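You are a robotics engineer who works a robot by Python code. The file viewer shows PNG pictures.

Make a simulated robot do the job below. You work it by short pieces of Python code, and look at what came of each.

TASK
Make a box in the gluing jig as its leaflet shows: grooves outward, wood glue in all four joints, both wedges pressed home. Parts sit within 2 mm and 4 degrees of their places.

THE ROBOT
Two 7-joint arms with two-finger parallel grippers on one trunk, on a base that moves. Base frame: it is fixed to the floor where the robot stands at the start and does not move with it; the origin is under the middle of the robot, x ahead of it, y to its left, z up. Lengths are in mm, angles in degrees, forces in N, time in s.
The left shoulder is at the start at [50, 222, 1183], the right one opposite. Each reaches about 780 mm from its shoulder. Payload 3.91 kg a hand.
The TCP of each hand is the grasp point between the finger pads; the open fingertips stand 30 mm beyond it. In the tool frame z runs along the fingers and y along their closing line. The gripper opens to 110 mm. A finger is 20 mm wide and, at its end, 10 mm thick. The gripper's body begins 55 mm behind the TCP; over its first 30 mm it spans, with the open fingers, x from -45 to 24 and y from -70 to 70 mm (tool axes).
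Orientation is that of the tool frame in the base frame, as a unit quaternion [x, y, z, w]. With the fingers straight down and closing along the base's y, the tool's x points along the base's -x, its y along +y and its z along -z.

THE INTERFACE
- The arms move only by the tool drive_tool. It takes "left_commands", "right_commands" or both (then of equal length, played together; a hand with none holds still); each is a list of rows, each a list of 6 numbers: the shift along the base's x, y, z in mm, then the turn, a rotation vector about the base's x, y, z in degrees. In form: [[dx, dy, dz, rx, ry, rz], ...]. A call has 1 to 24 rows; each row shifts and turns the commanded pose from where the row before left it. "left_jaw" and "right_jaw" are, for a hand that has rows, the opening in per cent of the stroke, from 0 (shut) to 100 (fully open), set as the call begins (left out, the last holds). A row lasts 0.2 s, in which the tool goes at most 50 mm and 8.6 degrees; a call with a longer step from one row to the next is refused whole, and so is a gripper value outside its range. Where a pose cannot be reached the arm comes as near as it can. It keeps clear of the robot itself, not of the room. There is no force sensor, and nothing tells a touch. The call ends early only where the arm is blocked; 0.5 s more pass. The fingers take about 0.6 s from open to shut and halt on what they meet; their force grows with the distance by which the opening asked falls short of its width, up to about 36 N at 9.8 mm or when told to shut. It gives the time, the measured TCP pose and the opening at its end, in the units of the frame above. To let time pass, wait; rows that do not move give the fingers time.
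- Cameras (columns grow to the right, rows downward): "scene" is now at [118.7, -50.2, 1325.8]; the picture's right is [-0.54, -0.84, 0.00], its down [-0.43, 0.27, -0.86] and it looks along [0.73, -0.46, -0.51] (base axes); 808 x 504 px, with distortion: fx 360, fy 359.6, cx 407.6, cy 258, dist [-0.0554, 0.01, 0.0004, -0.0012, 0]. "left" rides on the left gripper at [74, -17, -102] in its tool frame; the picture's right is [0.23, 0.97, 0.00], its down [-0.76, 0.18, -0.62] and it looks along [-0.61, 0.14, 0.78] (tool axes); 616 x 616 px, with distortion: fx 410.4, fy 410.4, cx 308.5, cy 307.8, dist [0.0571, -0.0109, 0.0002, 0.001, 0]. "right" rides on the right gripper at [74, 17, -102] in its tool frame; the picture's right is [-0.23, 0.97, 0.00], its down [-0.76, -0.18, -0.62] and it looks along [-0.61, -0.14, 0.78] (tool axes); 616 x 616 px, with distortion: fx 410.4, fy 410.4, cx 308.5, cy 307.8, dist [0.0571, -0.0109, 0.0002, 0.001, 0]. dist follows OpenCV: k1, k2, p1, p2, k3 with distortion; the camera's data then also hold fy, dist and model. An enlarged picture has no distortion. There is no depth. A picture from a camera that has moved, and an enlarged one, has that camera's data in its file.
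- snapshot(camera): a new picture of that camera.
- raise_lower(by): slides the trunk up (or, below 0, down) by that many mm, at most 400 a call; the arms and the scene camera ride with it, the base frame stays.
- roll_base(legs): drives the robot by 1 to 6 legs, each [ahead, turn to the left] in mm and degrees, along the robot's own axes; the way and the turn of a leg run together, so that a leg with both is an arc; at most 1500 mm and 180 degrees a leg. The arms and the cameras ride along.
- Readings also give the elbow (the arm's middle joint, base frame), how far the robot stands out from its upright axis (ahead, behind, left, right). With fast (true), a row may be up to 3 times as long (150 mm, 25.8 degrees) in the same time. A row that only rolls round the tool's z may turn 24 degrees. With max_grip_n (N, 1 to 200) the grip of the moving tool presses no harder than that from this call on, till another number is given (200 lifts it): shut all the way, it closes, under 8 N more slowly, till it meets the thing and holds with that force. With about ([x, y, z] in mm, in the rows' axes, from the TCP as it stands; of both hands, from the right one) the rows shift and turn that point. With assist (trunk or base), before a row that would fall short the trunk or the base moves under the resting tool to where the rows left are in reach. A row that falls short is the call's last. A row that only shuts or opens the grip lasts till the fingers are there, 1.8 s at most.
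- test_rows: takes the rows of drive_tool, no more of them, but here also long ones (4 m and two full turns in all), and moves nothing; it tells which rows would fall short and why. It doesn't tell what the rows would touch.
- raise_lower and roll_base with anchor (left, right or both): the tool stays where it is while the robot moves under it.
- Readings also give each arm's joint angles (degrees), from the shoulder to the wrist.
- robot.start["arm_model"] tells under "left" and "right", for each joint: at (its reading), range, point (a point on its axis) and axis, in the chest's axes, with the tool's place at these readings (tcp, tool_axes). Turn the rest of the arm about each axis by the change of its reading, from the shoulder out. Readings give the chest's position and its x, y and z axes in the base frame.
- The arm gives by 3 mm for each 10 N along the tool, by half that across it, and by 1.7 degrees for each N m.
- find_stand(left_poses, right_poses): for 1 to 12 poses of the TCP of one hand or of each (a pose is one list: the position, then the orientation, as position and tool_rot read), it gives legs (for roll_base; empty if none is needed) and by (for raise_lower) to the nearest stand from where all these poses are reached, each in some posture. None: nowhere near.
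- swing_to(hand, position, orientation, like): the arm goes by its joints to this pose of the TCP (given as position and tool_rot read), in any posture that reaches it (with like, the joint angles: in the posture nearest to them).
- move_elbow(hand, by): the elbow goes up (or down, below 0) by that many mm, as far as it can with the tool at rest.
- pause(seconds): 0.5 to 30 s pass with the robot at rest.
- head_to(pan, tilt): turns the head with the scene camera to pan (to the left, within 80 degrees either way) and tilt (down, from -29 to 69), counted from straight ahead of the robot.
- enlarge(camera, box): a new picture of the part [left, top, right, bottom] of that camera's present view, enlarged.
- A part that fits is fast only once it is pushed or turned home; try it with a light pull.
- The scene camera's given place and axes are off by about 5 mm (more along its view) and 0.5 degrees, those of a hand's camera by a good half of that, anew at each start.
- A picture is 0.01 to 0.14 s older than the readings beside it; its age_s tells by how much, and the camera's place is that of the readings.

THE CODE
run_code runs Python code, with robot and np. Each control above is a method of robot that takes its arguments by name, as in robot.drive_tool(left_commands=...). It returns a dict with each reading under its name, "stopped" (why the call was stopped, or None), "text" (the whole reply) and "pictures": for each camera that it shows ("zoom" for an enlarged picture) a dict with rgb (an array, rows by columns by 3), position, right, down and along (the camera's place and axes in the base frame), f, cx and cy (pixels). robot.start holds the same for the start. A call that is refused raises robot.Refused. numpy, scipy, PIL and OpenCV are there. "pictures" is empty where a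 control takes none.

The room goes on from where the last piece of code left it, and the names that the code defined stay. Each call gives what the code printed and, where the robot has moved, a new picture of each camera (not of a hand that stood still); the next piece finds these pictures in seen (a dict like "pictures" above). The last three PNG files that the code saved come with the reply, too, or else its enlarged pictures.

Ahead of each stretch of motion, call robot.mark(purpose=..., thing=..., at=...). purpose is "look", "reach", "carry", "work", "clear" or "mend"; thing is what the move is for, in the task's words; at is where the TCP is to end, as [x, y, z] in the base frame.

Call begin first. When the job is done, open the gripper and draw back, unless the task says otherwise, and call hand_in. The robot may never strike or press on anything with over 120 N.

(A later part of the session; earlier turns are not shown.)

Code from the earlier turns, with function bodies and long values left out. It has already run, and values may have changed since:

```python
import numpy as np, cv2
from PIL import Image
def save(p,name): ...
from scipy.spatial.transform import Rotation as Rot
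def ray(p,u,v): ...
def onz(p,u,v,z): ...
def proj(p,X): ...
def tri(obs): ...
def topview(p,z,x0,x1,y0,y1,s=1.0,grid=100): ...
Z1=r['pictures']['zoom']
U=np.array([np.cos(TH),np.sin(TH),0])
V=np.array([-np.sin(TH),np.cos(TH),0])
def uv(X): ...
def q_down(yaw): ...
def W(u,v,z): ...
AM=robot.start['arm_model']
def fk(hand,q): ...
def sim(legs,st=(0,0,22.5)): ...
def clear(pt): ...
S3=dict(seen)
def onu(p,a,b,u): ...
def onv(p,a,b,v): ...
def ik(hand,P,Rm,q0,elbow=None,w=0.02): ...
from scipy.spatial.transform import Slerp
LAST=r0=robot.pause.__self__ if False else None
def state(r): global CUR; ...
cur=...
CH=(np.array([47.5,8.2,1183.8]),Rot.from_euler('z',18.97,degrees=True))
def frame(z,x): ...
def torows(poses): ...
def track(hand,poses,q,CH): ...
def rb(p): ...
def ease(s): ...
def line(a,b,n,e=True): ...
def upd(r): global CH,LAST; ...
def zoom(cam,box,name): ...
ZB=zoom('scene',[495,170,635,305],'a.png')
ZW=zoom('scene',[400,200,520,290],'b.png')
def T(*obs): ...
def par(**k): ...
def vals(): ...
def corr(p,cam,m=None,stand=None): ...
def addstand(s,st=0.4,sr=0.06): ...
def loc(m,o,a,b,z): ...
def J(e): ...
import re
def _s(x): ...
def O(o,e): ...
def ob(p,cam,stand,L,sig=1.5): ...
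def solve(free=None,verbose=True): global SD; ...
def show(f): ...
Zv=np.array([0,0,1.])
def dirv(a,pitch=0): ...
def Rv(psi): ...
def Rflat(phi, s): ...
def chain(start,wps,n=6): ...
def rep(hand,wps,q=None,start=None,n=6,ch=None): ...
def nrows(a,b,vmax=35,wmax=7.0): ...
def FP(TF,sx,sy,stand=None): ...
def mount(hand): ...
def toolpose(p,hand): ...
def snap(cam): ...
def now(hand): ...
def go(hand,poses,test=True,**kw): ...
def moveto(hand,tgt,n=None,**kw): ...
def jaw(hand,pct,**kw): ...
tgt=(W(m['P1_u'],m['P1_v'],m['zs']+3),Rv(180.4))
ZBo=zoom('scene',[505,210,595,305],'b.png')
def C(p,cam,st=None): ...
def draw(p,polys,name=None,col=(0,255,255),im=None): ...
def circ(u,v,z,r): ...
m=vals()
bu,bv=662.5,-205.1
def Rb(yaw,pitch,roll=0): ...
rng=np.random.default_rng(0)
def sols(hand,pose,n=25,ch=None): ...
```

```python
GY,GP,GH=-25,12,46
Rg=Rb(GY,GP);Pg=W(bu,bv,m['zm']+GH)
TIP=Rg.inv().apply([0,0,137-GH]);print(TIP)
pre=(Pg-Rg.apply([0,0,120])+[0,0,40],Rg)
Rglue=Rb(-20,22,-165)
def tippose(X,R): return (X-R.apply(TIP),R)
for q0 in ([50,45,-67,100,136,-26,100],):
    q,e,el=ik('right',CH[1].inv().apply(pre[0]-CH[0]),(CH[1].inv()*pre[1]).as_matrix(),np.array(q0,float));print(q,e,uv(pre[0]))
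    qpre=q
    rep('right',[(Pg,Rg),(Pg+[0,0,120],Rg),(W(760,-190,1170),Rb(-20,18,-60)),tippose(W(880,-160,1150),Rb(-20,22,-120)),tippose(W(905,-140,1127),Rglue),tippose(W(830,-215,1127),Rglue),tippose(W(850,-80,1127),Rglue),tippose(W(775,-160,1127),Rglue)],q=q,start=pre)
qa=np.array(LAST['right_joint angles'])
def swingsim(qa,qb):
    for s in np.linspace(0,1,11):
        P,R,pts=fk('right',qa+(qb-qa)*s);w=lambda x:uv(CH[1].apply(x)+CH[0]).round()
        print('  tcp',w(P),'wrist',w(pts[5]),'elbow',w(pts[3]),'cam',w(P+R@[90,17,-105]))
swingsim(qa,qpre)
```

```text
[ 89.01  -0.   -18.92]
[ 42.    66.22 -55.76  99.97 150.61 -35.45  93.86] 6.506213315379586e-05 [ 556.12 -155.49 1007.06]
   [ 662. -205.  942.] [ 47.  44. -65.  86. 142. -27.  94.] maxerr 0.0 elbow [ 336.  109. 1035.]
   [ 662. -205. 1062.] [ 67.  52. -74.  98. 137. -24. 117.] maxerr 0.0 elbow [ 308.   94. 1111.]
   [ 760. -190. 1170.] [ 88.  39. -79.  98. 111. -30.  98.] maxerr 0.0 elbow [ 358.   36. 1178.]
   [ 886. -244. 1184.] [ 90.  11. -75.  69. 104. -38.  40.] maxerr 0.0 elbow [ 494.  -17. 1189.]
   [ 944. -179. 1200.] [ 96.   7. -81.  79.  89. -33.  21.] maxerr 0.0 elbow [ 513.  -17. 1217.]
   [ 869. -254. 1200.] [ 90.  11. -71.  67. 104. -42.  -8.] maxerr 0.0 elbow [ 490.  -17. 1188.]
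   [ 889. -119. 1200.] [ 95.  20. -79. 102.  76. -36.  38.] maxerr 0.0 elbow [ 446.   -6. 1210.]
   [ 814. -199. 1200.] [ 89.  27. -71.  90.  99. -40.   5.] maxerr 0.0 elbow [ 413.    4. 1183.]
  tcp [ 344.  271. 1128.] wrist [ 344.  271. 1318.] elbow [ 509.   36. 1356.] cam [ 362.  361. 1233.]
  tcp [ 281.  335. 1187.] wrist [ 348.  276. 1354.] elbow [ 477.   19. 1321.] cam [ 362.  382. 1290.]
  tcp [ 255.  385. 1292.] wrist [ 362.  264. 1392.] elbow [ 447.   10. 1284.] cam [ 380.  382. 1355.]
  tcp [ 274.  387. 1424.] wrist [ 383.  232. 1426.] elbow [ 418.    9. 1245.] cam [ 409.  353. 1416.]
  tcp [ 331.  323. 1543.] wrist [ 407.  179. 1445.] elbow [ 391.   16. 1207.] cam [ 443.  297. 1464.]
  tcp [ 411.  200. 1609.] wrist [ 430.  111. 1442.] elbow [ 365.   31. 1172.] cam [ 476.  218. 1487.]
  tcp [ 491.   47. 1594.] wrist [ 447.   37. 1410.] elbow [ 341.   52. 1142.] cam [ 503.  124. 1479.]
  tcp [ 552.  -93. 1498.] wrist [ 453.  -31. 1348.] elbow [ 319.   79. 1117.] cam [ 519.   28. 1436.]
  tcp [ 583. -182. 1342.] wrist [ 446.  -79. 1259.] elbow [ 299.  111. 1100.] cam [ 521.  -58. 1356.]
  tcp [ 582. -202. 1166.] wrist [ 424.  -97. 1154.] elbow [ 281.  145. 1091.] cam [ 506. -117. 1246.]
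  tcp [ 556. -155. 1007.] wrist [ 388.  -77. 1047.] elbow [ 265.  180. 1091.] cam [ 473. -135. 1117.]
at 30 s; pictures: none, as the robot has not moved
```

```python
def ikw(hand,pose,q0,elbow=None,w=0.02):
    q,e,el=ik(hand,CH[1].inv().apply(pose[0]-CH[0]),(CH[1].inv()*pose[1]).as_matrix(),np.array(q0,float),None if elbow is None else CH[1].inv().apply(W(*elbow)-CH[0]),w)
    return q,e,uv(CH[1].apply(el)+CH[0])
for X in (W(905,-140,1127),W(830,-215,1127),W(850,-80,1127),W(775,-160,1127)):
    for el in ((400,50,1000),(400,20,1100),(400,0,1200),(400,0,1300)):
        q,e,E=ikw('right',tippose(X,Rglue),[80,20,-60,90,-90,40,-160],el);print(q.round(),round(e,1),E.round())
    print()
for el in ((400,200,900),(300,200,1000),(260,180,1100)):
    q,e,E=ikw('right',pre,[42,66,-56,100,-29,35,-86],el);print(q.round(),e,E)
    swingsim(qa,q)
```

```text
[  75.   -3.  -51.   79. -115.   56. -167.] 0.1 [ 559.  -11. 1117.]
[  84.    3.  -64.   79. -105.   45. -162.] 0.1 [ 531.  -19. 1160.]
[  96.    7.  -82.   79.  -91.   32. -159.] 0.1 [ 513.  -17. 1219.]
[ 110.    7. -100.   79.  -70.   19. -165.] 0.1 [ 514.   -3. 1280.]

[  88.   13.  -70.   74.  -90.   41. -172.] 20.1 [ 484.  -16. 1181.]
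[  88.   13.  -70.   74.  -90.   41. -172.] 20.1 [ 484.  -16. 1182.]
[  89.   13.  -70.   74.  -90.   41. -172.] 20.1 [ 483.  -16. 1183.]
[  89.   13.  -71.   74.  -90.   40. -172.] 20.1 [ 483.  -16. 1184.]

[  68.    7.  -48.  102. -118.   64. -156.] 0.1 [ 508.   -2. 1086.]
[  79.   15.  -61.  102. -112.   52. -150.] 0.0 [ 472.  -10. 1137.]
[  94.   20.  -79.  102. -104.   36. -142.] 0.0 [ 446.   -6. 1210.]
[ 112.   21.  -99.  102.  -97.   19. -136.] 0.0 [ 444.   13. 1289.]

[  81.   24.  -60.   91.  -92.   48. -172.] 4.0 [ 427.    1. 1148.]
[  82.   24.  -62.   91.  -90.   47. -172.] 3.9 [ 424.    2. 1153.]
[  83.   25.  -63.   91.  -89.   46. -172.] 3.9 [ 422.    2. 1158.]
[  84.   25.  -65.   91.  -88.   45. -172.] 4.0 [ 420.    2. 1163.]

[ 16.  24.   7. 100. -88.  77. -57.] 0.012710543538049884 [407.48 185.63 928.37]
  tcp [ 344.  271. 1128.] wrist [ 344.  271. 1318.] elbow [ 509.   36. 1356.] cam [ 362.  361. 1233.]
  tcp [ 360.  315. 1164.] wrist [ 339.  249. 1341.] elbow [ 498.   10. 1309.] cam [ 350.  364. 1294.]
  tcp [ 380.  340. 1220.] wrist [ 336.  218. 1359.] elbow [ 487.   -7. 1258.] cam [ 343.  342. 1354.]
  tcp [ 405.  334. 1288.] wrist [ 337.  177. 1370.] elbow [ 476.  -14. 1204.] cam [ 341.  297. 1406.]
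  tcp [ 433.  293. 1352.] wrist [ 340.  129. 1370.] elbow [ 466.  -11. 1151.] cam [ 343.  233. 1439.]
  tcp [ 465.  218. 1396.] wrist [ 345.   76. 1356.] elbow [ 456.    3. 1099.] cam [ 352.  157. 1451.]
  tcp [ 496.  119. 1405.] wrist [ 353.   24. 1325.] elbow [ 446.   25. 1051.] cam [ 367.   77. 1437.]
  tcp [ 524.   13. 1367.] wrist [ 361.  -23. 1276.] elbow [ 436.   56. 1009.] cam [ 388.   -1. 1396.]
  tcp [ 545.  -81. 1282.] wrist [ 370.  -59. 1212.] elbow [426.  94. 974.] cam [ 414.  -68. 1328.]
  tcp [ 557. -142. 1157.] wrist [ 379.  -79. 1133.] elbow [417. 138. 946.] cam [ 444. -116. 1234.]
  tcp [ 556. -155. 1007.] wrist [ 388.  -77. 1047.] elbow [407. 186. 928.] cam [ 473. -135. 1117.]
[ 19.  50. -19. 100. -62.  50. -65.] 0.002624886892402986 [ 306.44  196.84 1004.72]
  tcp [ 344.  271. 1128.] wrist [ 344.  271. 1318.] elbow [ 509.   36. 1356.] cam [ 362.  361. 1233.]
  tcp [ 350.  329. 1168.] wrist [ 341.  261. 1345.] elbow [ 485.   13. 1310.] cam [ 353.  376. 1299.]
  tcp [ 368.  365. 1232.] wrist [ 343.  238. 1372.] elbow [ 461.   -1. 1261.] cam [ 351.  363. 1370.]
  tcp [ 396.  366. 1310.] wrist [ 349.  201. 1393.] elbow [ 439.   -4. 1211.] cam [ 357.  319. 1435.]
  tcp [ 434.  325. 1384.] wrist [ 359.  152. 1403.] elbow [ 417.    4. 1162.] cam [ 367.  249. 1480.]
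  tcp [ 475.  245. 1436.] wrist [ 370.   93. 1395.] elbow [ 396.   21. 1116.] cam [ 382.  163. 1497.]
  tcp [ 516.  137. 1446.] wrist [ 381.   31. 1365.] elbow [ 376.   47. 1077.] cam [ 399.   71. 1482.]
  tcp [ 550.   20. 1404.] wrist [ 390.  -26. 1312.] elbow [ 357.   80. 1045.] cam [ 418.  -15. 1433.]
  tcp [ 571.  -82. 1308.] wrist [ 395.  -67. 1237.] elbow [ 339.  117. 1022.] cam [ 439.  -84. 1353.]
  tcp [ 574. -146. 1169.] wrist [ 395.  -87. 1145.] elbow [ 322.  157. 1008.] cam [ 458. -128. 1245.]
  tcp [ 556. -155. 1007.] wrist [ 388.  -77. 1047.] elbow [ 306.  197. 1005.] cam [ 473. -135. 1117.]
[ 46.  67. -61. 100. -25.  34. -89.] 0.0014602402685048148 [ 262.77  177.75 1099.86]
  tcp [ 344.  271. 1128.] wrist [ 344.  271. 1318.] elbow [ 509.   36. 1356.] cam [ 362.  361. 1233.]
  tcp [ 340.  339. 1176.] wrist [ 350.  278. 1356.] elbow [ 477.   21. 1323.] cam [ 357.  391. 1304.]
  tcp [ 359.  387. 1248.] wrist [ 366.  268. 1395.] elbow [ 446.   12. 1288.] cam [ 370.  392. 1386.]
  tcp [ 400.  399. 1333.] wrist [ 389.  236. 1430.] elbow [ 417.   11. 1251.] cam [ 395.  356. 1465.]
  tcp [ 456.  365. 1415.] wrist [ 415.  183. 1450.] elbow [ 390.   18. 1215.] cam [ 427.  283. 1524.]
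  tcp [ 520.  285. 1471.] wrist [ 440.  114. 1447.] elbow [ 364.   31. 1182.] cam [ 458.  186. 1548.]
  tcp [ 578.  169. 1483.] wrist [ 457.   38. 1415.] elbow [ 340.   52. 1152.] cam [ 482.   80. 1530.]
  tcp [ 618.   40. 1436.] wrist [ 463.  -31. 1352.] elbow [ 317.   78. 1128.] cam [ 497.  -19. 1471.]
  tcp [ 631.  -75. 1330.] wrist [ 454.  -80. 1262.] elbow [ 297.  109. 1110.] cam [ 501.  -95. 1376.]
  tcp [ 610. -147. 1178.] wrist [ 428.  -98. 1155.] elbow [ 279.  143. 1101.] cam [ 494. -137. 1254.]
  tcp [ 556. -155. 1007.] wrist [ 388.  -77. 1047.] elbow [ 263.  178. 1100.] cam [ 473. -135. 1117.]
at 30 s; pictures: none, as the robot has not moved
```

```python
from scipy.optimize import minimize
def boxd(p,lo,hi): return np.linalg.norm(np.maximum(np.maximum(np.array(lo)-p,p-np.array(hi)),0),axis=-1)
BOX=[([463,-700,0],[1700,49,897]),([620,-260,890],[1140,20,1040]),([520,-700,890],[1500,-305,1200]),([470,-700,1400],[1700,-104,1900]),([470,-700,1180],[520,-300,1420]),([600,190,500],[910,600,1500]),([-500,-800,0],[1700,-690,2500])]
MU=np.stack([U,V,Zv])
def body(hand,q):
    P,R,pts=fk(hand,q)
    L=np.array([P,P+R@[0,60,25],P+R@[0,-60,25],P+R@[0,60,-70],P+R@[0,-60,-70],P+R@[85,17,-105],pts[5],(pts[5]+pts[3])/2,pts[3]])
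    return (CH[1].apply(L)+CH[0])@MU.T
RAD=np.array([15,15,15,30,30,30,45,45,60])
def seg(qa,qb,n=10):
    B=np.array([body('right',qa+(qb-qa)*s) for s in np.linspace(0,1,n+1)]);Tc=B[:,0]
    L=np.linalg.norm(np.diff(Tc,axis=0),axis=1).sum();d=Tc[-1]-Tc[0]
    t=np.clip((Tc-Tc[0])@d/(d@d),0,1);dev=np.linalg.norm(Tc-Tc[0]-t[:,None]*d,axis=1).max()
    sink=min(Tc[0,2],Tc[-1,2])-Tc[:,2].min()
    cl=min((boxd(B,lo,hi)-RAD).min() for lo,hi in BOX)
    return L,dev,sink,cl
rg=np.array(AM['right']['range'])
print(seg(qa,qpre))
pre2=(Pg-Rg.apply([0,0,150])+[0,0,50],Rg)
best=[]
for el in ((260,180,1100),(300,200,1000)):
  qb,e,E=ikw('right',pre2,qpre,el);print(qb,e,E)
  def cost(qv):
    c=0
    for a,b in ((qa,qv),(qv,qb)):
        L,dev,sink,cl=seg(a,b,8);c+=L+5*max(dev-130,0)+10*max(sink-25,0)+10*max(45-cl,0)+1.0*np.abs(b-a).max()+0.5*np.linalg.norm(b-a)
    return c
  for q0 in ([60,30,20,100,90,40,60],[40,50,30,110,120,0,60]):
    s=minimize(cost,q0,method='Powell',bounds=[(a+8,b-8) for a,b in rg],options=dict(maxfev=450,xtol=1))
    print(round(s.fun),s.x.round(),np.round(seg(qa,s.x)),np.round(seg(s.x,qb)));best.append((s.fun,s.x,qb))
```

```text
(np.float64(1547.9388289459678), np.float64(518.1215243907999), np.float64(0.0), np.float64(-15.0))
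[ 38.02  70.96 -50.13 101.48 152.77 -38.97  93.68] 0.010253542240904271 [ 254.16  200.41 1103.68]
1635 [-42.  38.  38. 132.  58.  79. -24.] [380. 131.   0.  45.] [558. 129.   2.  23.]
1671 [  5.  48. -17. 135.  47. 105. -69.] [379. 130.   0.  87.] [547. 142.   3.  25.]
[ 14.53  50.31  -9.11 101.5  117.63 -56.18 116.77] 0.005406800175262276 [ 303.5   211.72 1002.26]
1640 [  5.  31.  -8. 131.  51.  98.  -6.] [370. 126.   0.  49.] [530. 154.   0.  25.]
1998 [ 33.  18.  59. 121. 131.  -6.  76.] [483. 146.   0.  36.] [692. 176.   0.  28.]
at 30 s; pictures: none, as the robot has not moved
```

```python
_,qv,qb=best[2]
swingsim(qa,qv);print();swingsim(qv,qb)
def pose_of(hand,q):
    P,R,pts=fk(hand,q);return CH[1].apply(P)+CH[0],CH[1]*Rot.from_matrix(R)
print(uv(pose_of('right',qa)[0]),uv(cur['right'][0]))
rep('right',[(Pg,Rg),(Pg+[0,0,120],Rg),(W(760,-190,1170),Rb(-20,18,-60)),tippose(W(880,-160,1150),Rb(-20,22,-120)),tippose(W(905,-140,1127),Rglue),tippose(W(830,-215,1127),Rglue)],q=qb,start=pre2)
```

```text
tcp [ 344.  271. 1128.] wrist [ 344.  271. 1318.] elbow [ 509.   36. 1356.] cam [ 362.  361. 1233.]
  tcp [ 338.  294. 1148.] wrist [ 351.  257. 1334.] elbow [ 494.    8. 1304.] cam [ 365.  361. 1266.]
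  tcp [ 335.  308. 1174.] wrist [ 361.  235. 1347.] elbow [ 480.   -8. 1248.] cam [ 371.  351. 1301.]
  tcp [ 334.  313. 1204.] wrist [ 373.  204. 1355.] elbow [ 467.  -13. 1189.] cam [ 380.  327. 1335.]
  tcp [ 336.  305. 1235.] wrist [ 388.  167. 1355.] elbow [ 453.   -5. 1132.] cam [ 391.  291. 1363.]
  tcp [ 342.  285. 1262.] wrist [ 405.  125. 1342.] elbow [ 440.   15. 1078.] cam [ 404.  244. 1379.]
  tcp [ 349.  255. 1280.] wrist [ 423.   83. 1315.] elbow [ 428.   45. 1029.] cam [ 420.  190. 1381.]
  tcp [ 359.  218. 1287.] wrist [ 442.   47. 1274.] elbow [415.  85. 989.] cam [ 437.  132. 1365.]
  tcp [ 371.  178. 1279.] wrist [ 461.   22. 1219.] elbow [403. 131. 958.] cam [ 455.   79. 1330.]
  tcp [ 384.  141. 1257.] wrist [ 479.   12. 1154.] elbow [391. 182. 938.] cam [ 473.   35. 1277.]
  tcp [ 399.  111. 1220.] wrist [ 497.   21. 1085.] elbow [380. 235. 930.] cam [ 492.    8. 1209.]

  tcp [ 399.  111. 1220.] wrist [ 497.   21. 1085.] elbow [380. 235. 930.] cam [ 492.    8. 1209.]
  tcp [ 402.   49. 1245.] wrist [ 488.   10. 1080.] elbow [371. 232. 936.] cam [ 513.  -22. 1198.]
  tcp [ 411.  -17. 1253.] wrist [ 477.   -1. 1075.] elbow [363. 228. 942.] cam [ 528.  -42. 1181.]
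  tcp [ 425.  -81. 1244.] wrist [ 466.  -11. 1071.] elbow [355. 225. 949.] cam [ 537.  -53. 1165.]
  tcp [ 443. -135. 1220.] wrist [ 454.  -21. 1068.] elbow [347. 223. 956.] cam [ 538.  -58. 1153.]
  tcp [ 463. -176. 1185.] wrist [ 440.  -30. 1065.] elbow [339. 220. 963.] cam [ 530.  -60. 1147.]
  tcp [ 483. -200. 1145.] wrist [ 426.  -38. 1063.] elbow [331. 218. 970.] cam [ 517.  -65. 1145.]
  tcp [ 501. -208. 1104.] wrist [ 411.  -46. 1062.] elbow [324. 216. 978.] cam [ 499.  -75. 1146.]
  tcp [ 517. -199. 1068.] wrist [ 395.  -53. 1061.] elbow [317. 214. 986.] cam [ 479.  -90. 1146.]
  tcp [ 527. -176. 1040.] wrist [ 378.  -59. 1062.] elbow [310. 213. 994.] cam [ 461. -107. 1142.]
  tcp [ 530. -143. 1023.] wrist [ 361.  -65. 1063.] elbow [ 304.  212. 1002.] cam [ 446. -123. 1133.]
[ 344.39  270.63 1128.42] [ 344.13  271.67 1131.3 ]
   [ 662. -205.  942.] [ 27.  29. -28.  86. 102. -47. 114.] maxerr 0.0 elbow [395. 143. 955.]
   [ 662. -205. 1062.] [ 38.  35. -29.  98.  96. -49. 137.] maxerr 0.0 elbow [368. 111. 997.]
   [ 760. -190. 1170.] [ 61.  25. -40.  98.  84. -57. 103.] maxerr 0.0 elbow [ 415.   31. 1063.]
   [ 886. -244. 1184.] [ 76.   4. -51.  69.  80. -54.  41.] maxerr 0.0 elbow [ 527.  -14. 1125.]
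   [ 944. -179. 1200.] [ 80.   1. -59.  79.  72. -50.  16.] maxerr 0.0 elbow [ 540.  -17. 1143.]
   [ 869. -254. 1200.] [ 80.   6. -52.  67.  86. -54.  -6.] maxerr 0.0 elbow [ 515.  -16. 1142.]
at 30 s; pictures: none, as the robot has not moved
```

```python
robot.mark(purpose='reach',thing='wood glue',at=list(pre2[0].round()))
pv=pose_of('right',qv)
r=upd(robot.swing_to(hand='right',position=list(map(float,pv[0])),orientation=list(map(float,pv[1].as_quat())),like=list(map(float,qv))))
print(r['text'])
if r['stopped'] is None and np.abs(np.array(r['right_joint angles'])-qv).max()<30:
    r=upd(robot.swing_to(hand='right',position=list(map(float,pre2[0])),orientation=list(map(float,pre2[1].as_quat())),like=list(map(float,qb))))
    print(r['text'])
```

```text
Traceback (most recent call last):
  File "code40", line 4, in <module>
    r=upd(robot.swing_to(hand='right',position=list(map(float,pv[0])),orientation=list(map(float,pv[1].as_quat())),like=list(map(float,qv))))
          ~~~~~~~~~~~~~~^^^^^^^^^^^^^^^^^^^^^^^^^^^^^^^^^^^^^^^^^^^^^^^^^^^^^^^^^^^^^^^^^^^^^^^^^^^^^^^^^^^^^^^^^^^^^^^^^^^^^^^^^^^^^^^^^^^^
Refused: it found no way there; nothing moved
at 30 s; pictures: scene
```

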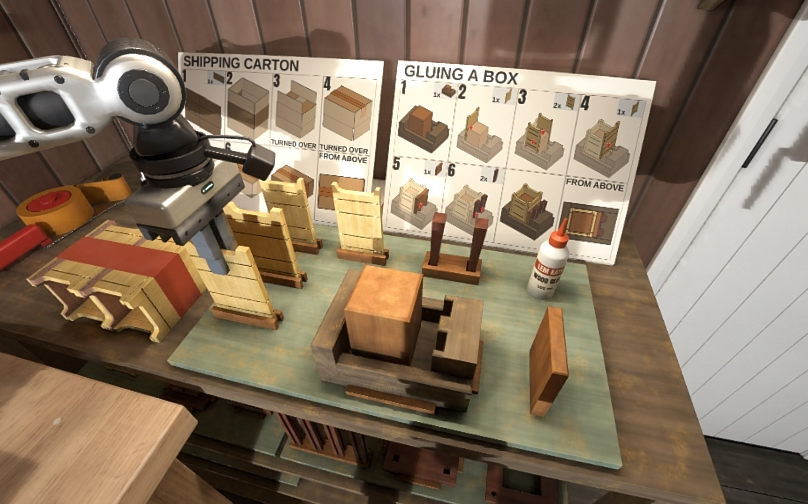

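```python
from scipy.interpolate import CubicSpline,PchipInterpolator
from scipy.spatial.transform import RotationSpline
def jointposes(qs,n):
    ts=np.linspace(0,1,len(qs));cs=PchipInterpolator(ts,np.array(qs))
    return [pose_of('right',cs(s)) for s in np.linspace(0,1,n+1)]
cur['right']=now('right')
tail=[(Pg,Rg),(Pg+[0,0,120],Rg),(W(760,-190,1170),Rb(-20,18,-60)),tippose(W(880,-160,1150),Rb(-20,22,-120)),tippose(W(905,-140,1127),Rglue),tippose(W(830,-215,1127),Rglue)]
for qv in ([70,15,30,115,90,75,70],[60,25,25,105,100,80,80],[50,30,30,100,100,90,90]):
    ps=jointposes([qa,qv,qb],14);ps[0]=cur['right'];ps[-1]=pre2
    print(qv,[uv(p[0]).round().tolist() for p in ps[::2]])
    print(robot.test_rows(right_commands=torows(ps))['text'])
    print(robot.test_rows(right_commands=torows(ps+tail))['text'])
```

```text
[70, 15, 30, 115, 90, 75, 70] [[344.0, 271.0, 1130.0], [263.0, 266.0, 1188.0], [206.0, 236.0, 1258.0], [176.0, 175.0, 1320.0], [172.0, 86.0, 1364.0], [227.0, -57.0, 1413.0], [394.0, -214.0, 1307.0], [530.0, -143.0, 1023.0]]
every row is in reach
every row is in reach
[60, 25, 25, 105, 100, 80, 80] [[344.0, 271.0, 1130.0], [228.0, 265.0, 1214.0], [160.0, 199.0, 1296.0], [135.0, 108.0, 1330.0], [141.0, 28.0, 1339.0], [201.0, -104.0, 1360.0], [375.0, -232.0, 1257.0], [530.0, -143.0, 1023.0]]
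every row is in reach
every row is in reach
[50, 30, 30, 100, 100, 90, 90] [[344.0, 271.0, 1130.0], [227.0, 251.0, 1196.0], [147.0, 185.0, 1243.0], [109.0, 115.0, 1253.0], [105.0, 58.0, 1269.0], [146.0, -77.0, 1311.0], [331.0, -230.0, 1234.0], [530.0, -143.0, 1023.0]]
every row is in reach
every row is in reach
at 30 s; pictures: scene
```

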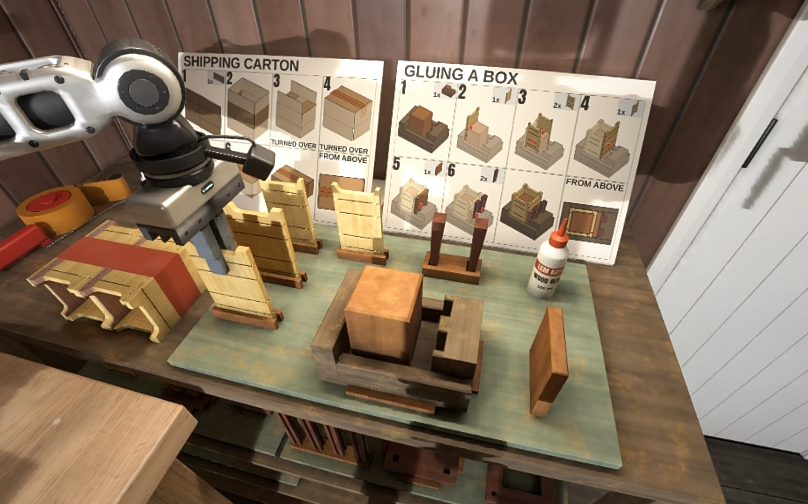

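```python
def spline(wps,n,ts=None,off=np.zeros(3),easing=True):
    pts=np.array([p+R.apply(off) for p,R in wps])
    if ts is None:
        d=[max(np.linalg.norm(b[0]-a[0])/45,np.degrees((b[1]*a[1].inv()).magnitude())/8.0,1e-3) for a,b in zip(wps[:-1],wps[1:])]
        ts=np.concatenate([[0],np.cumsum(d)]);ts/=ts[-1]
    cs=PchipInterpolator(ts,pts);rs=RotationSpline(ts,Rot.concatenate([w[1] for w in wps])) if len(wps)>2 else Slerp(ts,Rot.concatenate([w[1] for w in wps]))
    out=[]
    for s in np.linspace(0,1,n+1):
        R=rs(s);out.append((cs(s)-R.apply(off),R))
    return out
def resample(dense,vmax=45,wmax=8.0,ramp=True):
    d=np.array([max(np.linalg.norm(b[0]-a[0])/vmax,np.degrees((b[1]*a[1].inv()).magnitude())/wmax,1e-6) for a,b in zip(dense[:-1],dense[1:])])
    c=np.concatenate([[0],np.cumsum(d)]);L=c[-1]
    n=int(np.ceil(L+(1 if ramp and L>1.5 else 0)));w=np.ones(n)
    if ramp and n>2: w[0]=w[-1]=0.5
    s=np.concatenate([[0],np.cumsum(w)])/w.sum()*L;s[-1]=L
    sl=Slerp(c,Rot.concatenate([x[1] for x in dense]));P=np.array([x[0] for x in dense])
    return [(np.array([np.interp(t,c,P[:,k]) for k in range(3)]),sl(t)) for t in s]
def wr(w,R): return (W(*w)+R.apply([0,0,190]),R)
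tail2=tail+[tippose(W(830,-215,1127),Rb(-20,22,-190)),tippose(W(830,-215,1127),Rb(-20,22,-215))]
cands={}
for name,mid in dict(a=[wr((315,170,1265),Rb(-150,35,90)),wr((320,50,1180),Rb(-105,-10,45))],
   b=[wr((315,170,1265),Rb(-150,20,90)),wr((320,50,1180),Rb(-100,-25,45))],
   c=[wr((300,170,1240),Rb(-140,40,90)),wr((310,50,1130),Rb(-95,5,45))],
   d=[wr((300,190,1200),Rb(-150,45,90)),wr((300,60,1090),Rb(-100,5,45))],
   e=[wr((300,170,1265),Rb(-160,10,90)),wr((320,50,1180),Rb(-110,-35,45))]).items():
    dense=spline([cur['right']]+mid+[pre2],120,off=np.array([0,0,-190.]))
    ps=dense[::8];cands[name]=dense
    print(name,round(sum(np.linalg.norm(b[0]-a[0]) for a,b in zip(dense[:-1],dense[1:]))),len(resample(dense)),robot.test_rows(right_commands=torows(ps+tail2))['text'][:300])
```

```text
a 869 32 right hand would fall short: row 7, 8, 17, 18, 19, 20, 21, 22, 23 (row 7: joint 5 at its end (1 is at the shoulder); short by 9.0 mm and 3.0 degrees; another posture of the arm reaches the last pose; with assist the robot looks for a place from which the rows are in reach)
b 918 33 right hand would fall short: row 7, 8, 9, 10, 11, 12, 13, 14, 17, 18, 19, 20, 21, 22, 23 (row 7: joint 5 at its end (1 is at the shoulder); short by 45.0 mm and 13.0 degrees; another posture of the arm reaches the last pose; with assist the robot looks for a place from which the rows are in reach)
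c 781 32 right hand would fall short: row 17, 18, 19, 20, 21, 22, 23 (row 17: joint 2, 3 at its end (1 is at the shoulder); short by 40.0 mm and 0.0 degrees; another posture of the arm reaches the last pose; with assist the robot looks for a place from which the rows are in reach)
d 805 32 right hand would fall short: row 17, 18, 19, 20, 21, 22, 23 (row 17: joint 2, 3 at its end (1 is at the shoulder); short by 40.0 mm and 0.0 degrees; another posture of the arm reaches the last pose; with assist the robot looks for a place from which the rows are in reach)
e 994 34 right hand would fall short: row 6, 7, 8, 9, 10, 11, 12, 13, 14, 15, 16, 17, 18, 19, 20, 21, 22, 23 (row 6: joint 5 at its end (1 is at the shoulder); short by 17.0 mm and 5.0 degrees; another posture of the arm reaches the last pose; with assist the robot looks for a place from which the rows are i
at 30 s; pictures: scene
```

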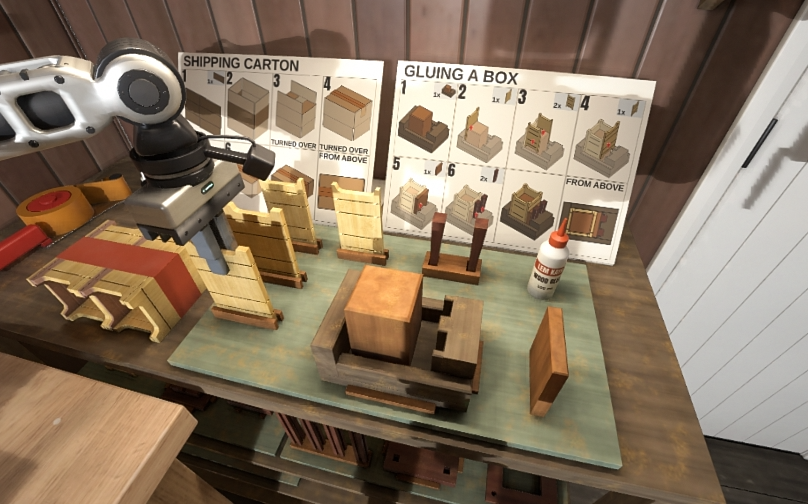

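```python
out=[]
for qv in ([70,15,30,115,90,75,70],[60,25,25,105,100,80,80],[50,30,30,100,100,90,90],[45,20,20,115,80,85,70],[40,25,20,110,70,90,70],[50,15,20,110,60,90,60],[35,30,20,100,80,80,80],[35,20,10,115,60,95,60],[60,10,20,115,60,90,60],[30,30,25,105,60,90,70],[30,25,10,95,70,75,80]):
    dense=jointposes([qa,qv,qb],112);dense[0]=cur['right']
    ps=dense[::8];ps[-1]=pre2
    B=np.array([uv(p[0]) for p in dense])
    print(qv,round(np.linalg.norm(np.diff(B,axis=0),axis=1).sum()),len(resample(dense)),B.min(0).round(),B.max(0).round(),robot.test_rows(right_commands=torows(ps+tail2))['text'][:130])
```

```text
[70, 15, 30, 115, 90, 75, 70] 1156 39 [ 170. -227. 1023.] [ 530.  271. 1413.] every row is in reach
[60, 25, 25, 105, 100, 80, 80] 1160 38 [ 134. -237. 1023.] [ 530.  275. 1361.] every row is in reach
[50, 30, 30, 100, 100, 90, 90] 1124 38 [ 105. -237. 1023.] [ 530.  271. 1312.] every row is in reach
[45, 20, 20, 115, 80, 85, 70] 1015 40 [ 217. -237. 1023.] [ 530.  282. 1307.] every row is in reach
[40, 25, 20, 110, 70, 90, 70] 1009 42 [ 222. -241. 1023.] [ 530.  286. 1303.] every row is in reach
[50, 15, 20, 110, 60, 90, 60] 991 42 [ 255. -246. 1023.] [ 530.  277. 1318.] every row is in reach
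[35, 30, 20, 100, 80, 80, 80] 1086 41 [ 166. -244. 1023.] [ 530.  292. 1304.] every row is in reach
[35, 20, 10, 115, 60, 95, 60] 926 42 [ 296. -241. 1023.] [ 530.  282. 1280.] every row is in reach
[60, 10, 20, 115, 60, 90, 60] 1012 41 [ 270. -242. 1023.] [ 530.  276. 1355.] every row is in reach
[30, 30, 25, 105, 60, 90, 70] 1018 45 [ 220. -239. 1023.] [ 530.  292. 1307.] every row is in reach
[30, 25, 10, 95, 70, 75, 80] 1071 42 [ 222. -258. 1023.] [ 530.  292. 1327.] every row is in reach
at 30 s; pictures: scene
```

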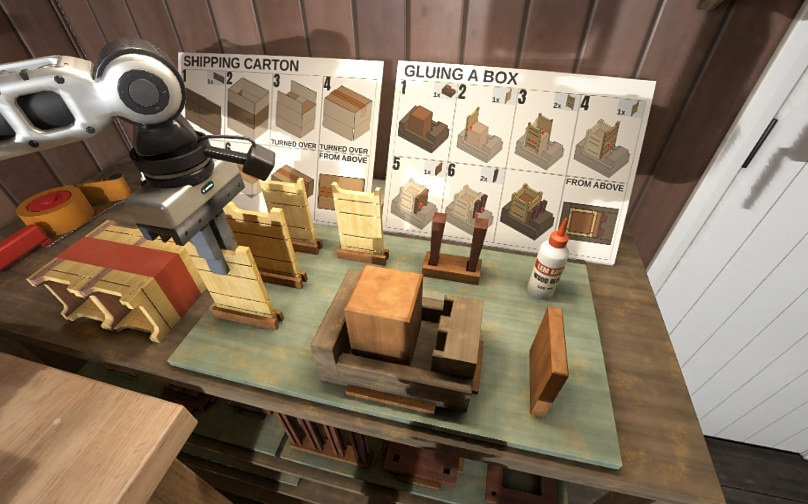

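```python
qv=[45,20,20,115,80,85,70]
dense=jointposes([qa,qv,qb],112);a=now('right');d0=a[0]-dense[0][0];d1=pre2[0]-dense[-1][0]
dense=[(p+d0*(1-i/112)+d1*i/112,R) for i,(p,R) in enumerate(dense)];dense[0]=a;dense[-1]=pre2
ps=resample(dense,47,8.3)
HP=np.array([[0,0,30],[0,65,30],[0,-65,30],[24,70,-55],[24,-70,-55],[-45,70,-55],[-45,-70,-55],[100,17,-100],[0,0,-190]],float)
def clr(ps,boxes=BOX):
    B=np.array([(P+R.apply(HP))@MU.T for P,R in ps]);return [round(boxd(B,lo,hi).min()) for lo,hi in boxes]
print(len(ps),clr(ps))
robot.mark(purpose='reach',thing='wood glue',at=list(pre2[0].round()))
go('right',ps[:21],right_jaw=68)
t=robot.test_rows(right_commands=torows(ps[20::2]+[ps[-1]]+tail2))['text'];print(t)
if 'every row' in t: go('right',ps[20:])
```

```text
39 [94, 36, 54, 153, 42, 186, 407]
right at [ 248.86  -91.16 1301.92] err [-0.54  0.75 -2.44] roterr [-0.04 -0.02  0.08] w 75.2 q [ 38.   0.  29. 108.  63.  24.  98.] t 34.9
every row is in reach
right at [ 528.14 -141.84 1021.18] err [-1.38  1.25 -2.12] roterr [ 0.03 -0.05  0.13] w 75.2 q [ 14.  36.   3. 102. 104. -70. 122.] t 38.9
at 39 s; pictures: scene, right
```

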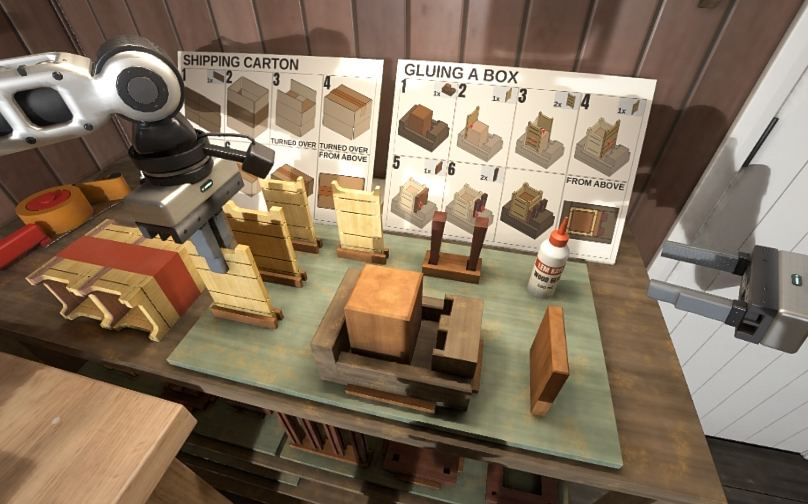

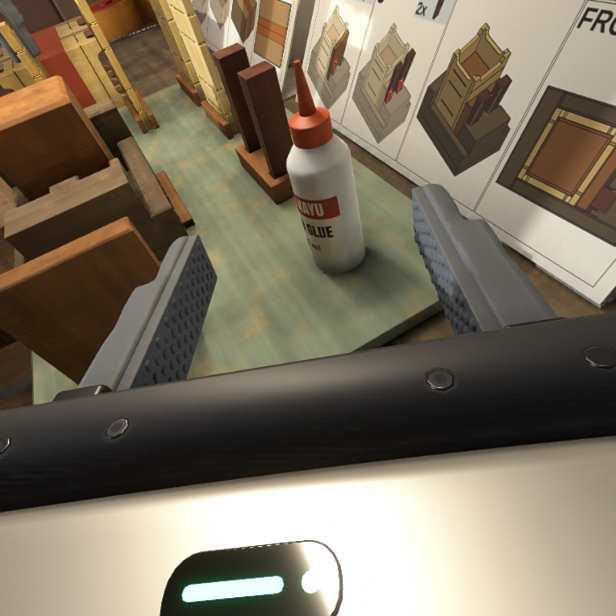

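```python
S9=dict(seen);TR0=(now('right'),LAST['right_gripper_width'])
ZR1=zoom('right',[0,70,230,320],'a.png');ZR2=zoom('right',[195,35,375,280],'b.png');ZR3=zoom('right',[385,170,485,290],'c.png')
```

```text
at 39 s; pictures: a.png, b.png, c.png
```

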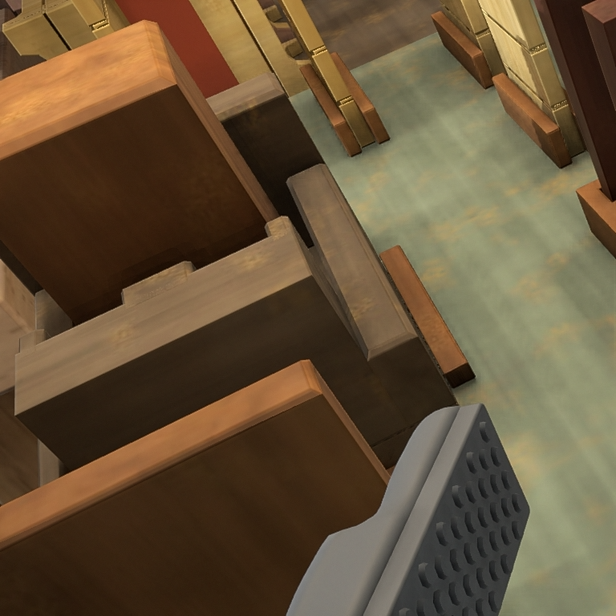

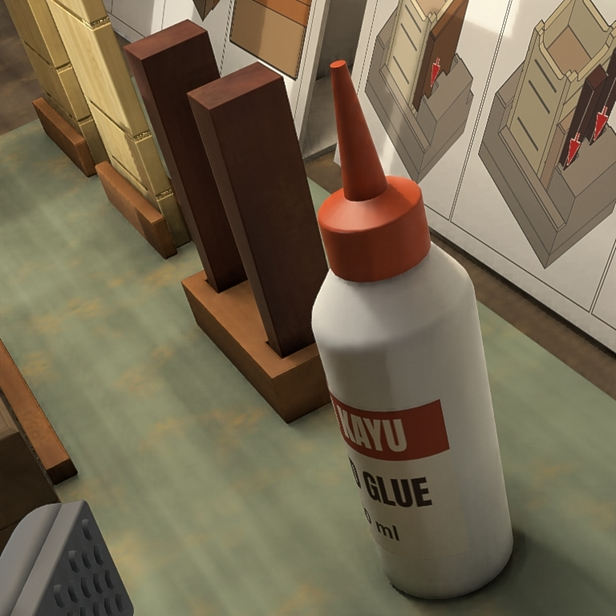

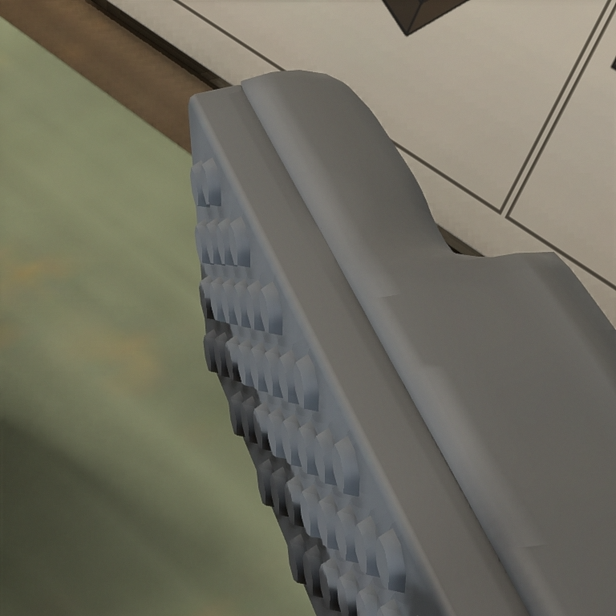

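```python
ZS9=zoom('scene',[635,225,770,325],'a.png');ZR4=zoom('right',[150,220,250,320],'b.png')
```

```text
at 39 s; pictures: a.png, b.png
```

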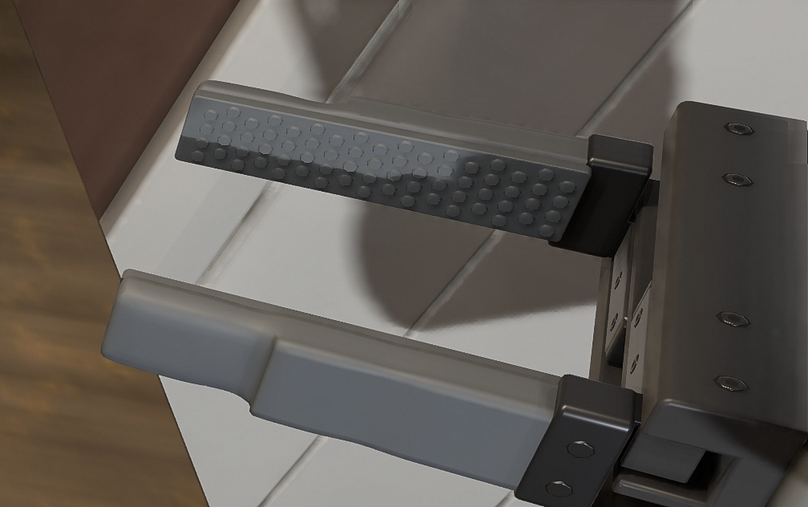

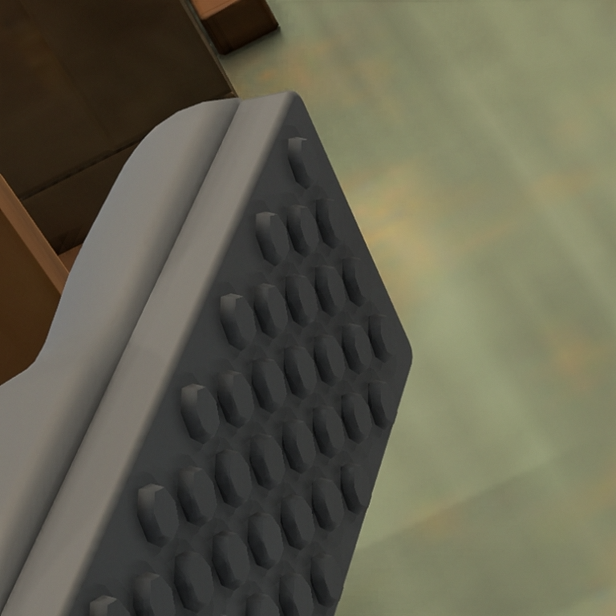

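```python
addstand('r9');addstand('s9')
par(B_u=(662,20),B_v=(-205,20),B_yaw=(0,0.01),bz=(1033,20),W1_u=(770,20),W1_v=(-213,20),W1_yaw=(0,5),W2_u=(828,20),W2_v=(-213,20),W2_yaw=(0,5),wa=(9,3),wb=(12,3),wz=(1000,20),w1t=(0,1),w2t=(0,1))
ob(ZR1,'right','r9',[('J:-ca,-cb,zc',177,86),('J:ab,-bb,zb',311,274),('J:ab,bb,zb',14,416),('PL:-plt,-plw,plz',326,391),('J:afi,-bf,zf',286,93)],2)
ob(ZR2,'right','r9',[('B:0,0,bz',338,63),('W1:-wa,wb,wz-w1t',211,111),('W1:-wa,-wb,wz-w1t',283,76),('W1:wa,wb,wz+w1t',187,92),('W1:wa,-wb,wz+w1t',258,61),('W2:-wa,wb,wz-w2t',142,60),('W2:-wa,-wb,wz-w2t',207,30),('W2:wa,wb,wz+w2t',125,47),('W2:wa,-wb,wz+w2t',190,19)])
ob(ZW,'scene','s7',[('W1:-wa,wb,wz-w1t',558,160),('W1:-wa,-wb,wz-w1t',564,103),('W1:wa,wb,wz+w1t',483,151),('W1:wa,-wb,wz+w1t',492,95),('W2:-wa,wb,wz-w2t',321,126),('W2:-wa,-wb,wz-w2t',331,72),('W2:wa,wb,wz+w2t',245,117),('W2:wa,-wb,wz+w2t',259,63)])
ob(Z1,'scene','s0',[('W1:-wa,wb,wz-w1t',672,156),('W1:-wa,-wb,wz-w1t',718,152),('W2:-wa,wb,wz-w2t',641,108),('W2:-wa,-wb,wz-w2t',684,104),('B:0,0,bz',743,178)])
ob(ZBo,'scene','s7',[('B:0,0,bz',488,47)])
ob(ZR4,'right',None,[(FP(TR0,1,-1),297,90),(FP(TR0,-1,-1),415,357)],4)
ob(ZR3,'right',None,[(FP(TR0,1,1),189,96)],4)
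ob(ZS9,'scene','s9',[(FP(TR0,1,1),194,93),(FP(TR0,-1,1),174,159),(FP(TR0,1,-1),124,268)],3)
solve();show(lambda n:not re.match(r'[slr]\d',n))
```

```text
cost 54.568719986832996 364
[('P1:ww,-ht,zt', 'scene', array([-11.91,   8.09]))]
scenet0=-0.14±1.26; scener0=-0.45±0.15; scenet1=3.82±1.13; scener1=0.37±0.13; scenet2=2.44±0.94; scener2=0.30±0.08; leftt0=2.77±0.45; leftr0=0.10±0.14; leftt1=-2.53±0.49; leftr1=0.01±0.15; leftt2=2.98±0.74; leftr2=0.05±0.10; rightt0=0.45±0.48; rightr0=0.26±0.15; rightt1=3.67±0.56; rightr1=0.12±0.16; rightt2=-0.22±0.98; rightr2=-0.02±0.14; J_u=860.19±0.54; J_v=-50.28±0.46; J_yaw=0.31±0.13; ca=35.66±0.19; cb=35.40±0.21; zc=1008.91±0.66; af=69.81±0.34; afi=44.10±0.34; bf=61.99±0.26; zf=969.87±0.76; ab=-110.28±0.37; bb=44.51±0.26; zb=971.99±0.68; zm=894.32±0.79; zfl=919.77±0.92; ch=2.84±0.23; P1_u=1069.99±0.40; P1_v=-54.71±0.35; P1_yaw=0.41±0.18; P2_u=1070.47±0.45; P2_v=-134.54±0.53; P2_yaw=0.44±0.19; P3_u=1070.83±0.84; P3_v=-214.53±1.10; P3_yaw=-0.18±0.75; P4_u=950.56±0.64; P4_v=-214.73±1.01; P4_yaw=0.46±0.77; ww=44.00±0.19; wn=36.15±0.29; ht=3.99±0.06; zt=1034.25±0.62; zs=1023.19±0.66; sw=22.53±0.14; PL_u=669.64±0.72; PL_v=-46.37±0.55; PL_yaw=0.10±0.28; plt=8.07±0.17; plw=43.90±0.23; plz=986.86±0.67; fx=9.79±0.12; fo=0.95±0.21; fz=30.39±0.45; B_u=660.64±0.74; B_v=-207.16±0.58; B_yaw=-0.00±0.01; bz=1031.30±0.63; W1_u=766.39±0.61; W1_v=-216.18±0.60; W1_yaw=0.55±0.74; W2_u=826.60±0.60; W2_v=-216.05±0.65; W2_yaw=0.91±0.89; wa=9.35±0.15; wb=12.04±0.15; wz=998.09±0.67; w1t=0.07±0.17; w2t=-0.06±0.17
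at 39 s; pictures: none, as the robot has not moved
```

```python
m=vals();Pg=W(m['B_u'],m['B_v'],m['zm']+GH)
a=now('right')
ps=resample(spline([a,(Pg-Rg.apply([0,0,65])+[0,0,6],Rg),(Pg,Rg)],60),30)
print(clr(ps,[([586,-282,0],[1140,40,894]),([661,-91,890],[678,-2,990])]))
robot.mark(purpose='reach',thing='wood glue',at=list(Pg.round()))
go('right',ps)
jaw('right',0,max_grip_n=6)
TR1=(now('right'),LAST['right_gripper_width'])
```

```text
[14, 35]
right at [ 661.58 -209.67  941.68] err [ 0.94 -2.51  1.36] roterr [-0.1  -0.03 -0.16] w 75.2 q [ 24.  19. -15.  86.  89. -58. 115.] t 40.6
right width 39.2 None t 43.4
at 43 s; pictures: scene, right
```

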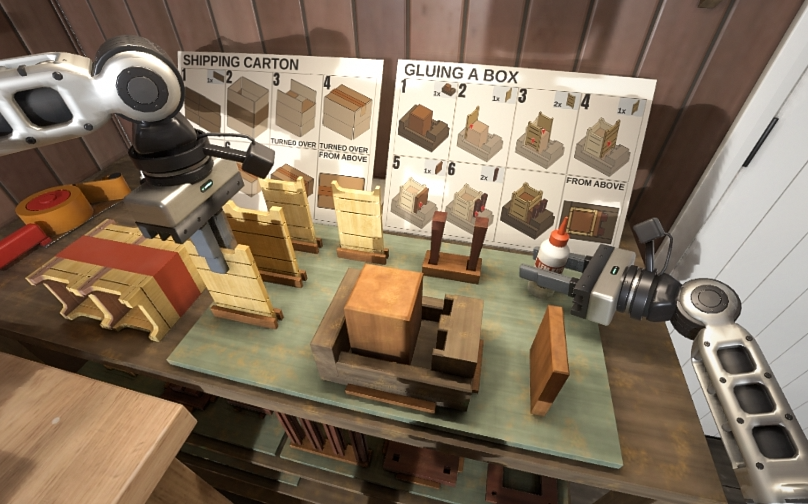

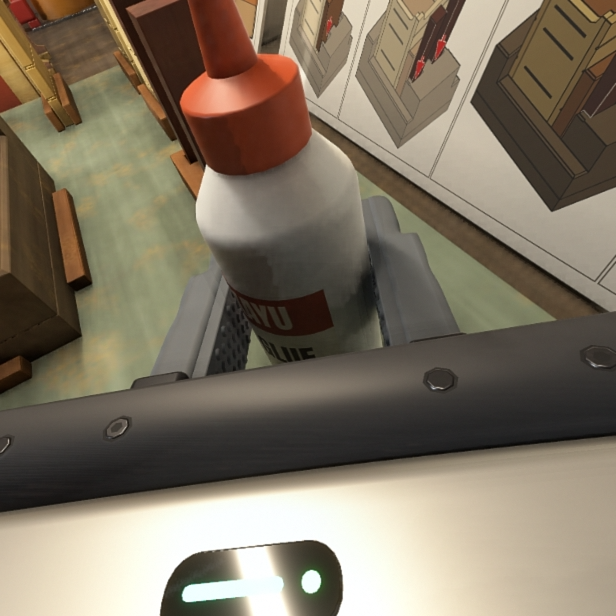

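```python
def go2(pl,pr,**kw):
    n=max(len(pl),len(pr))
    lr,rr=torows(pl),torows(pr)
    lr+=[[0.]*6]*(n-1-len(lr));rr+=[[0.]*6]*(n-1-len(rr))
    if len(lr)<=24:
        t=robot.test_rows(left_commands=lr,right_commands=rr)['text']
        if 'every row is in reach' not in t: print('NOT MOVED',t);raise RuntimeError('reach')
    for k in range(0,len(lr),24):
        r=upd(robot.drive_tool(left_commands=lr[k:k+24],right_commands=rr[k:k+24],**(kw if k==0 else {})))
        if r['stopped'] or 'short' in r['text']: print(r['text']);raise RuntimeError('stopped')
    for hand,poses in (('left',pl),('right',pr)):
        P,R=now(hand);print(hand,'at',uv(P),'err',uv(P-poses[-1][0]),'roterr',uv(np.degrees((R*poses[-1][1].inv()).as_rotvec())),'w',r[hand+'_gripper_width'],'q',np.round(r[hand+'_joint angles']),'t',r['t'])
    return r
TL1=now('left');print(uv(TL1[0]),uv(TR1[0][0]))
a=now('left');b=now('right')
robot.mark(purpose='carry',thing='wide panel and wood glue',at=list(W(889,-100,1120).round()))
go2(line(a,(a[0]+[0,0,80],a[1]),5),line(b,(b[0]+[0,0,100],b[1]),5))
```

```text
[1070.94  -54.82 1027.26] [ 661.15 -207.24  942.04]
left at [1071.41  -54.67 1106.74] err [ 0.47  0.15 -0.52] roterr [-0.04  0.16 -0.07] w 7.2 q [ 114.   69.  -96.  111.  104. -102.  133.] t 44.9
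right at [ 660.75 -207.66 1041.16] err [-0.4  -0.41 -0.88] roterr [-0.    0.05 -0.05] w 38.7 q [ 31.  22. -15.  96.  85. -61. 134.] t 44.9
at 45 s; pictures: scene, right, left
```

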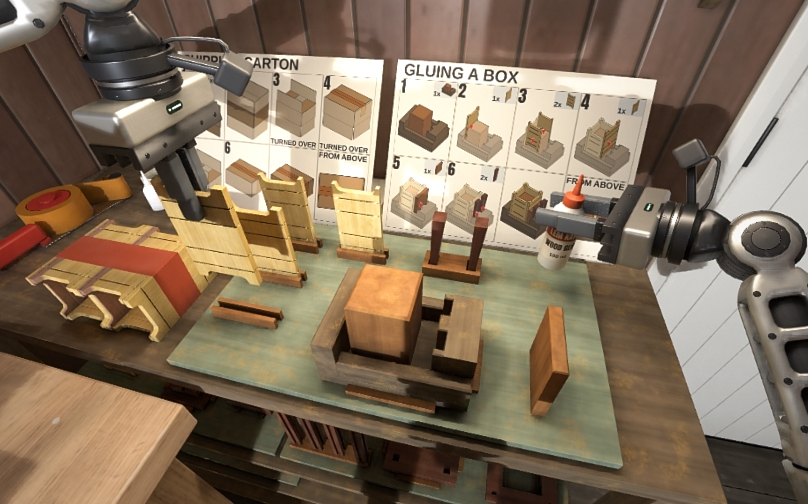

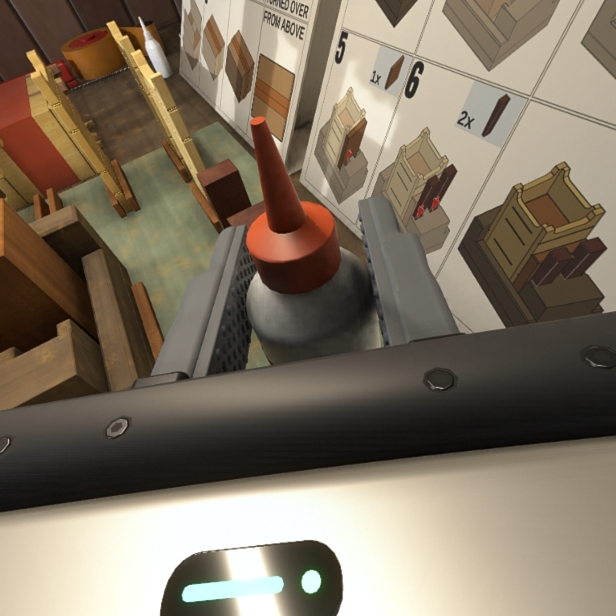

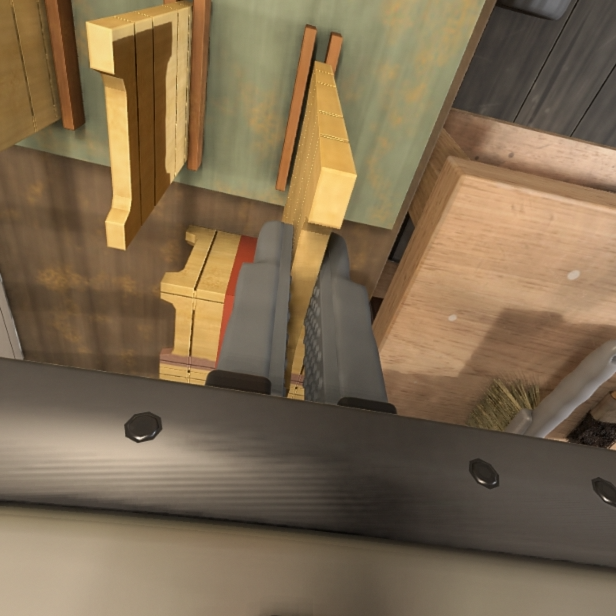

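```python
S10=dict(seen)
Za=zoom('scene',[515,165,635,280],'a.png');Zb=zoom('right',[200,100,420,370],'b.png');ZG2=zoom('left',[270,50,390,260],'c.png')
print(T((C(S10['scene'],'scene'),582,176),(C(S10['right'],'right'),258,120)))
```

```text
(array([ 658.96, -208.16, 1093.69]), array([0.23, 0.23]))
at 45 s; pictures: a.png, b.png, c.png
```

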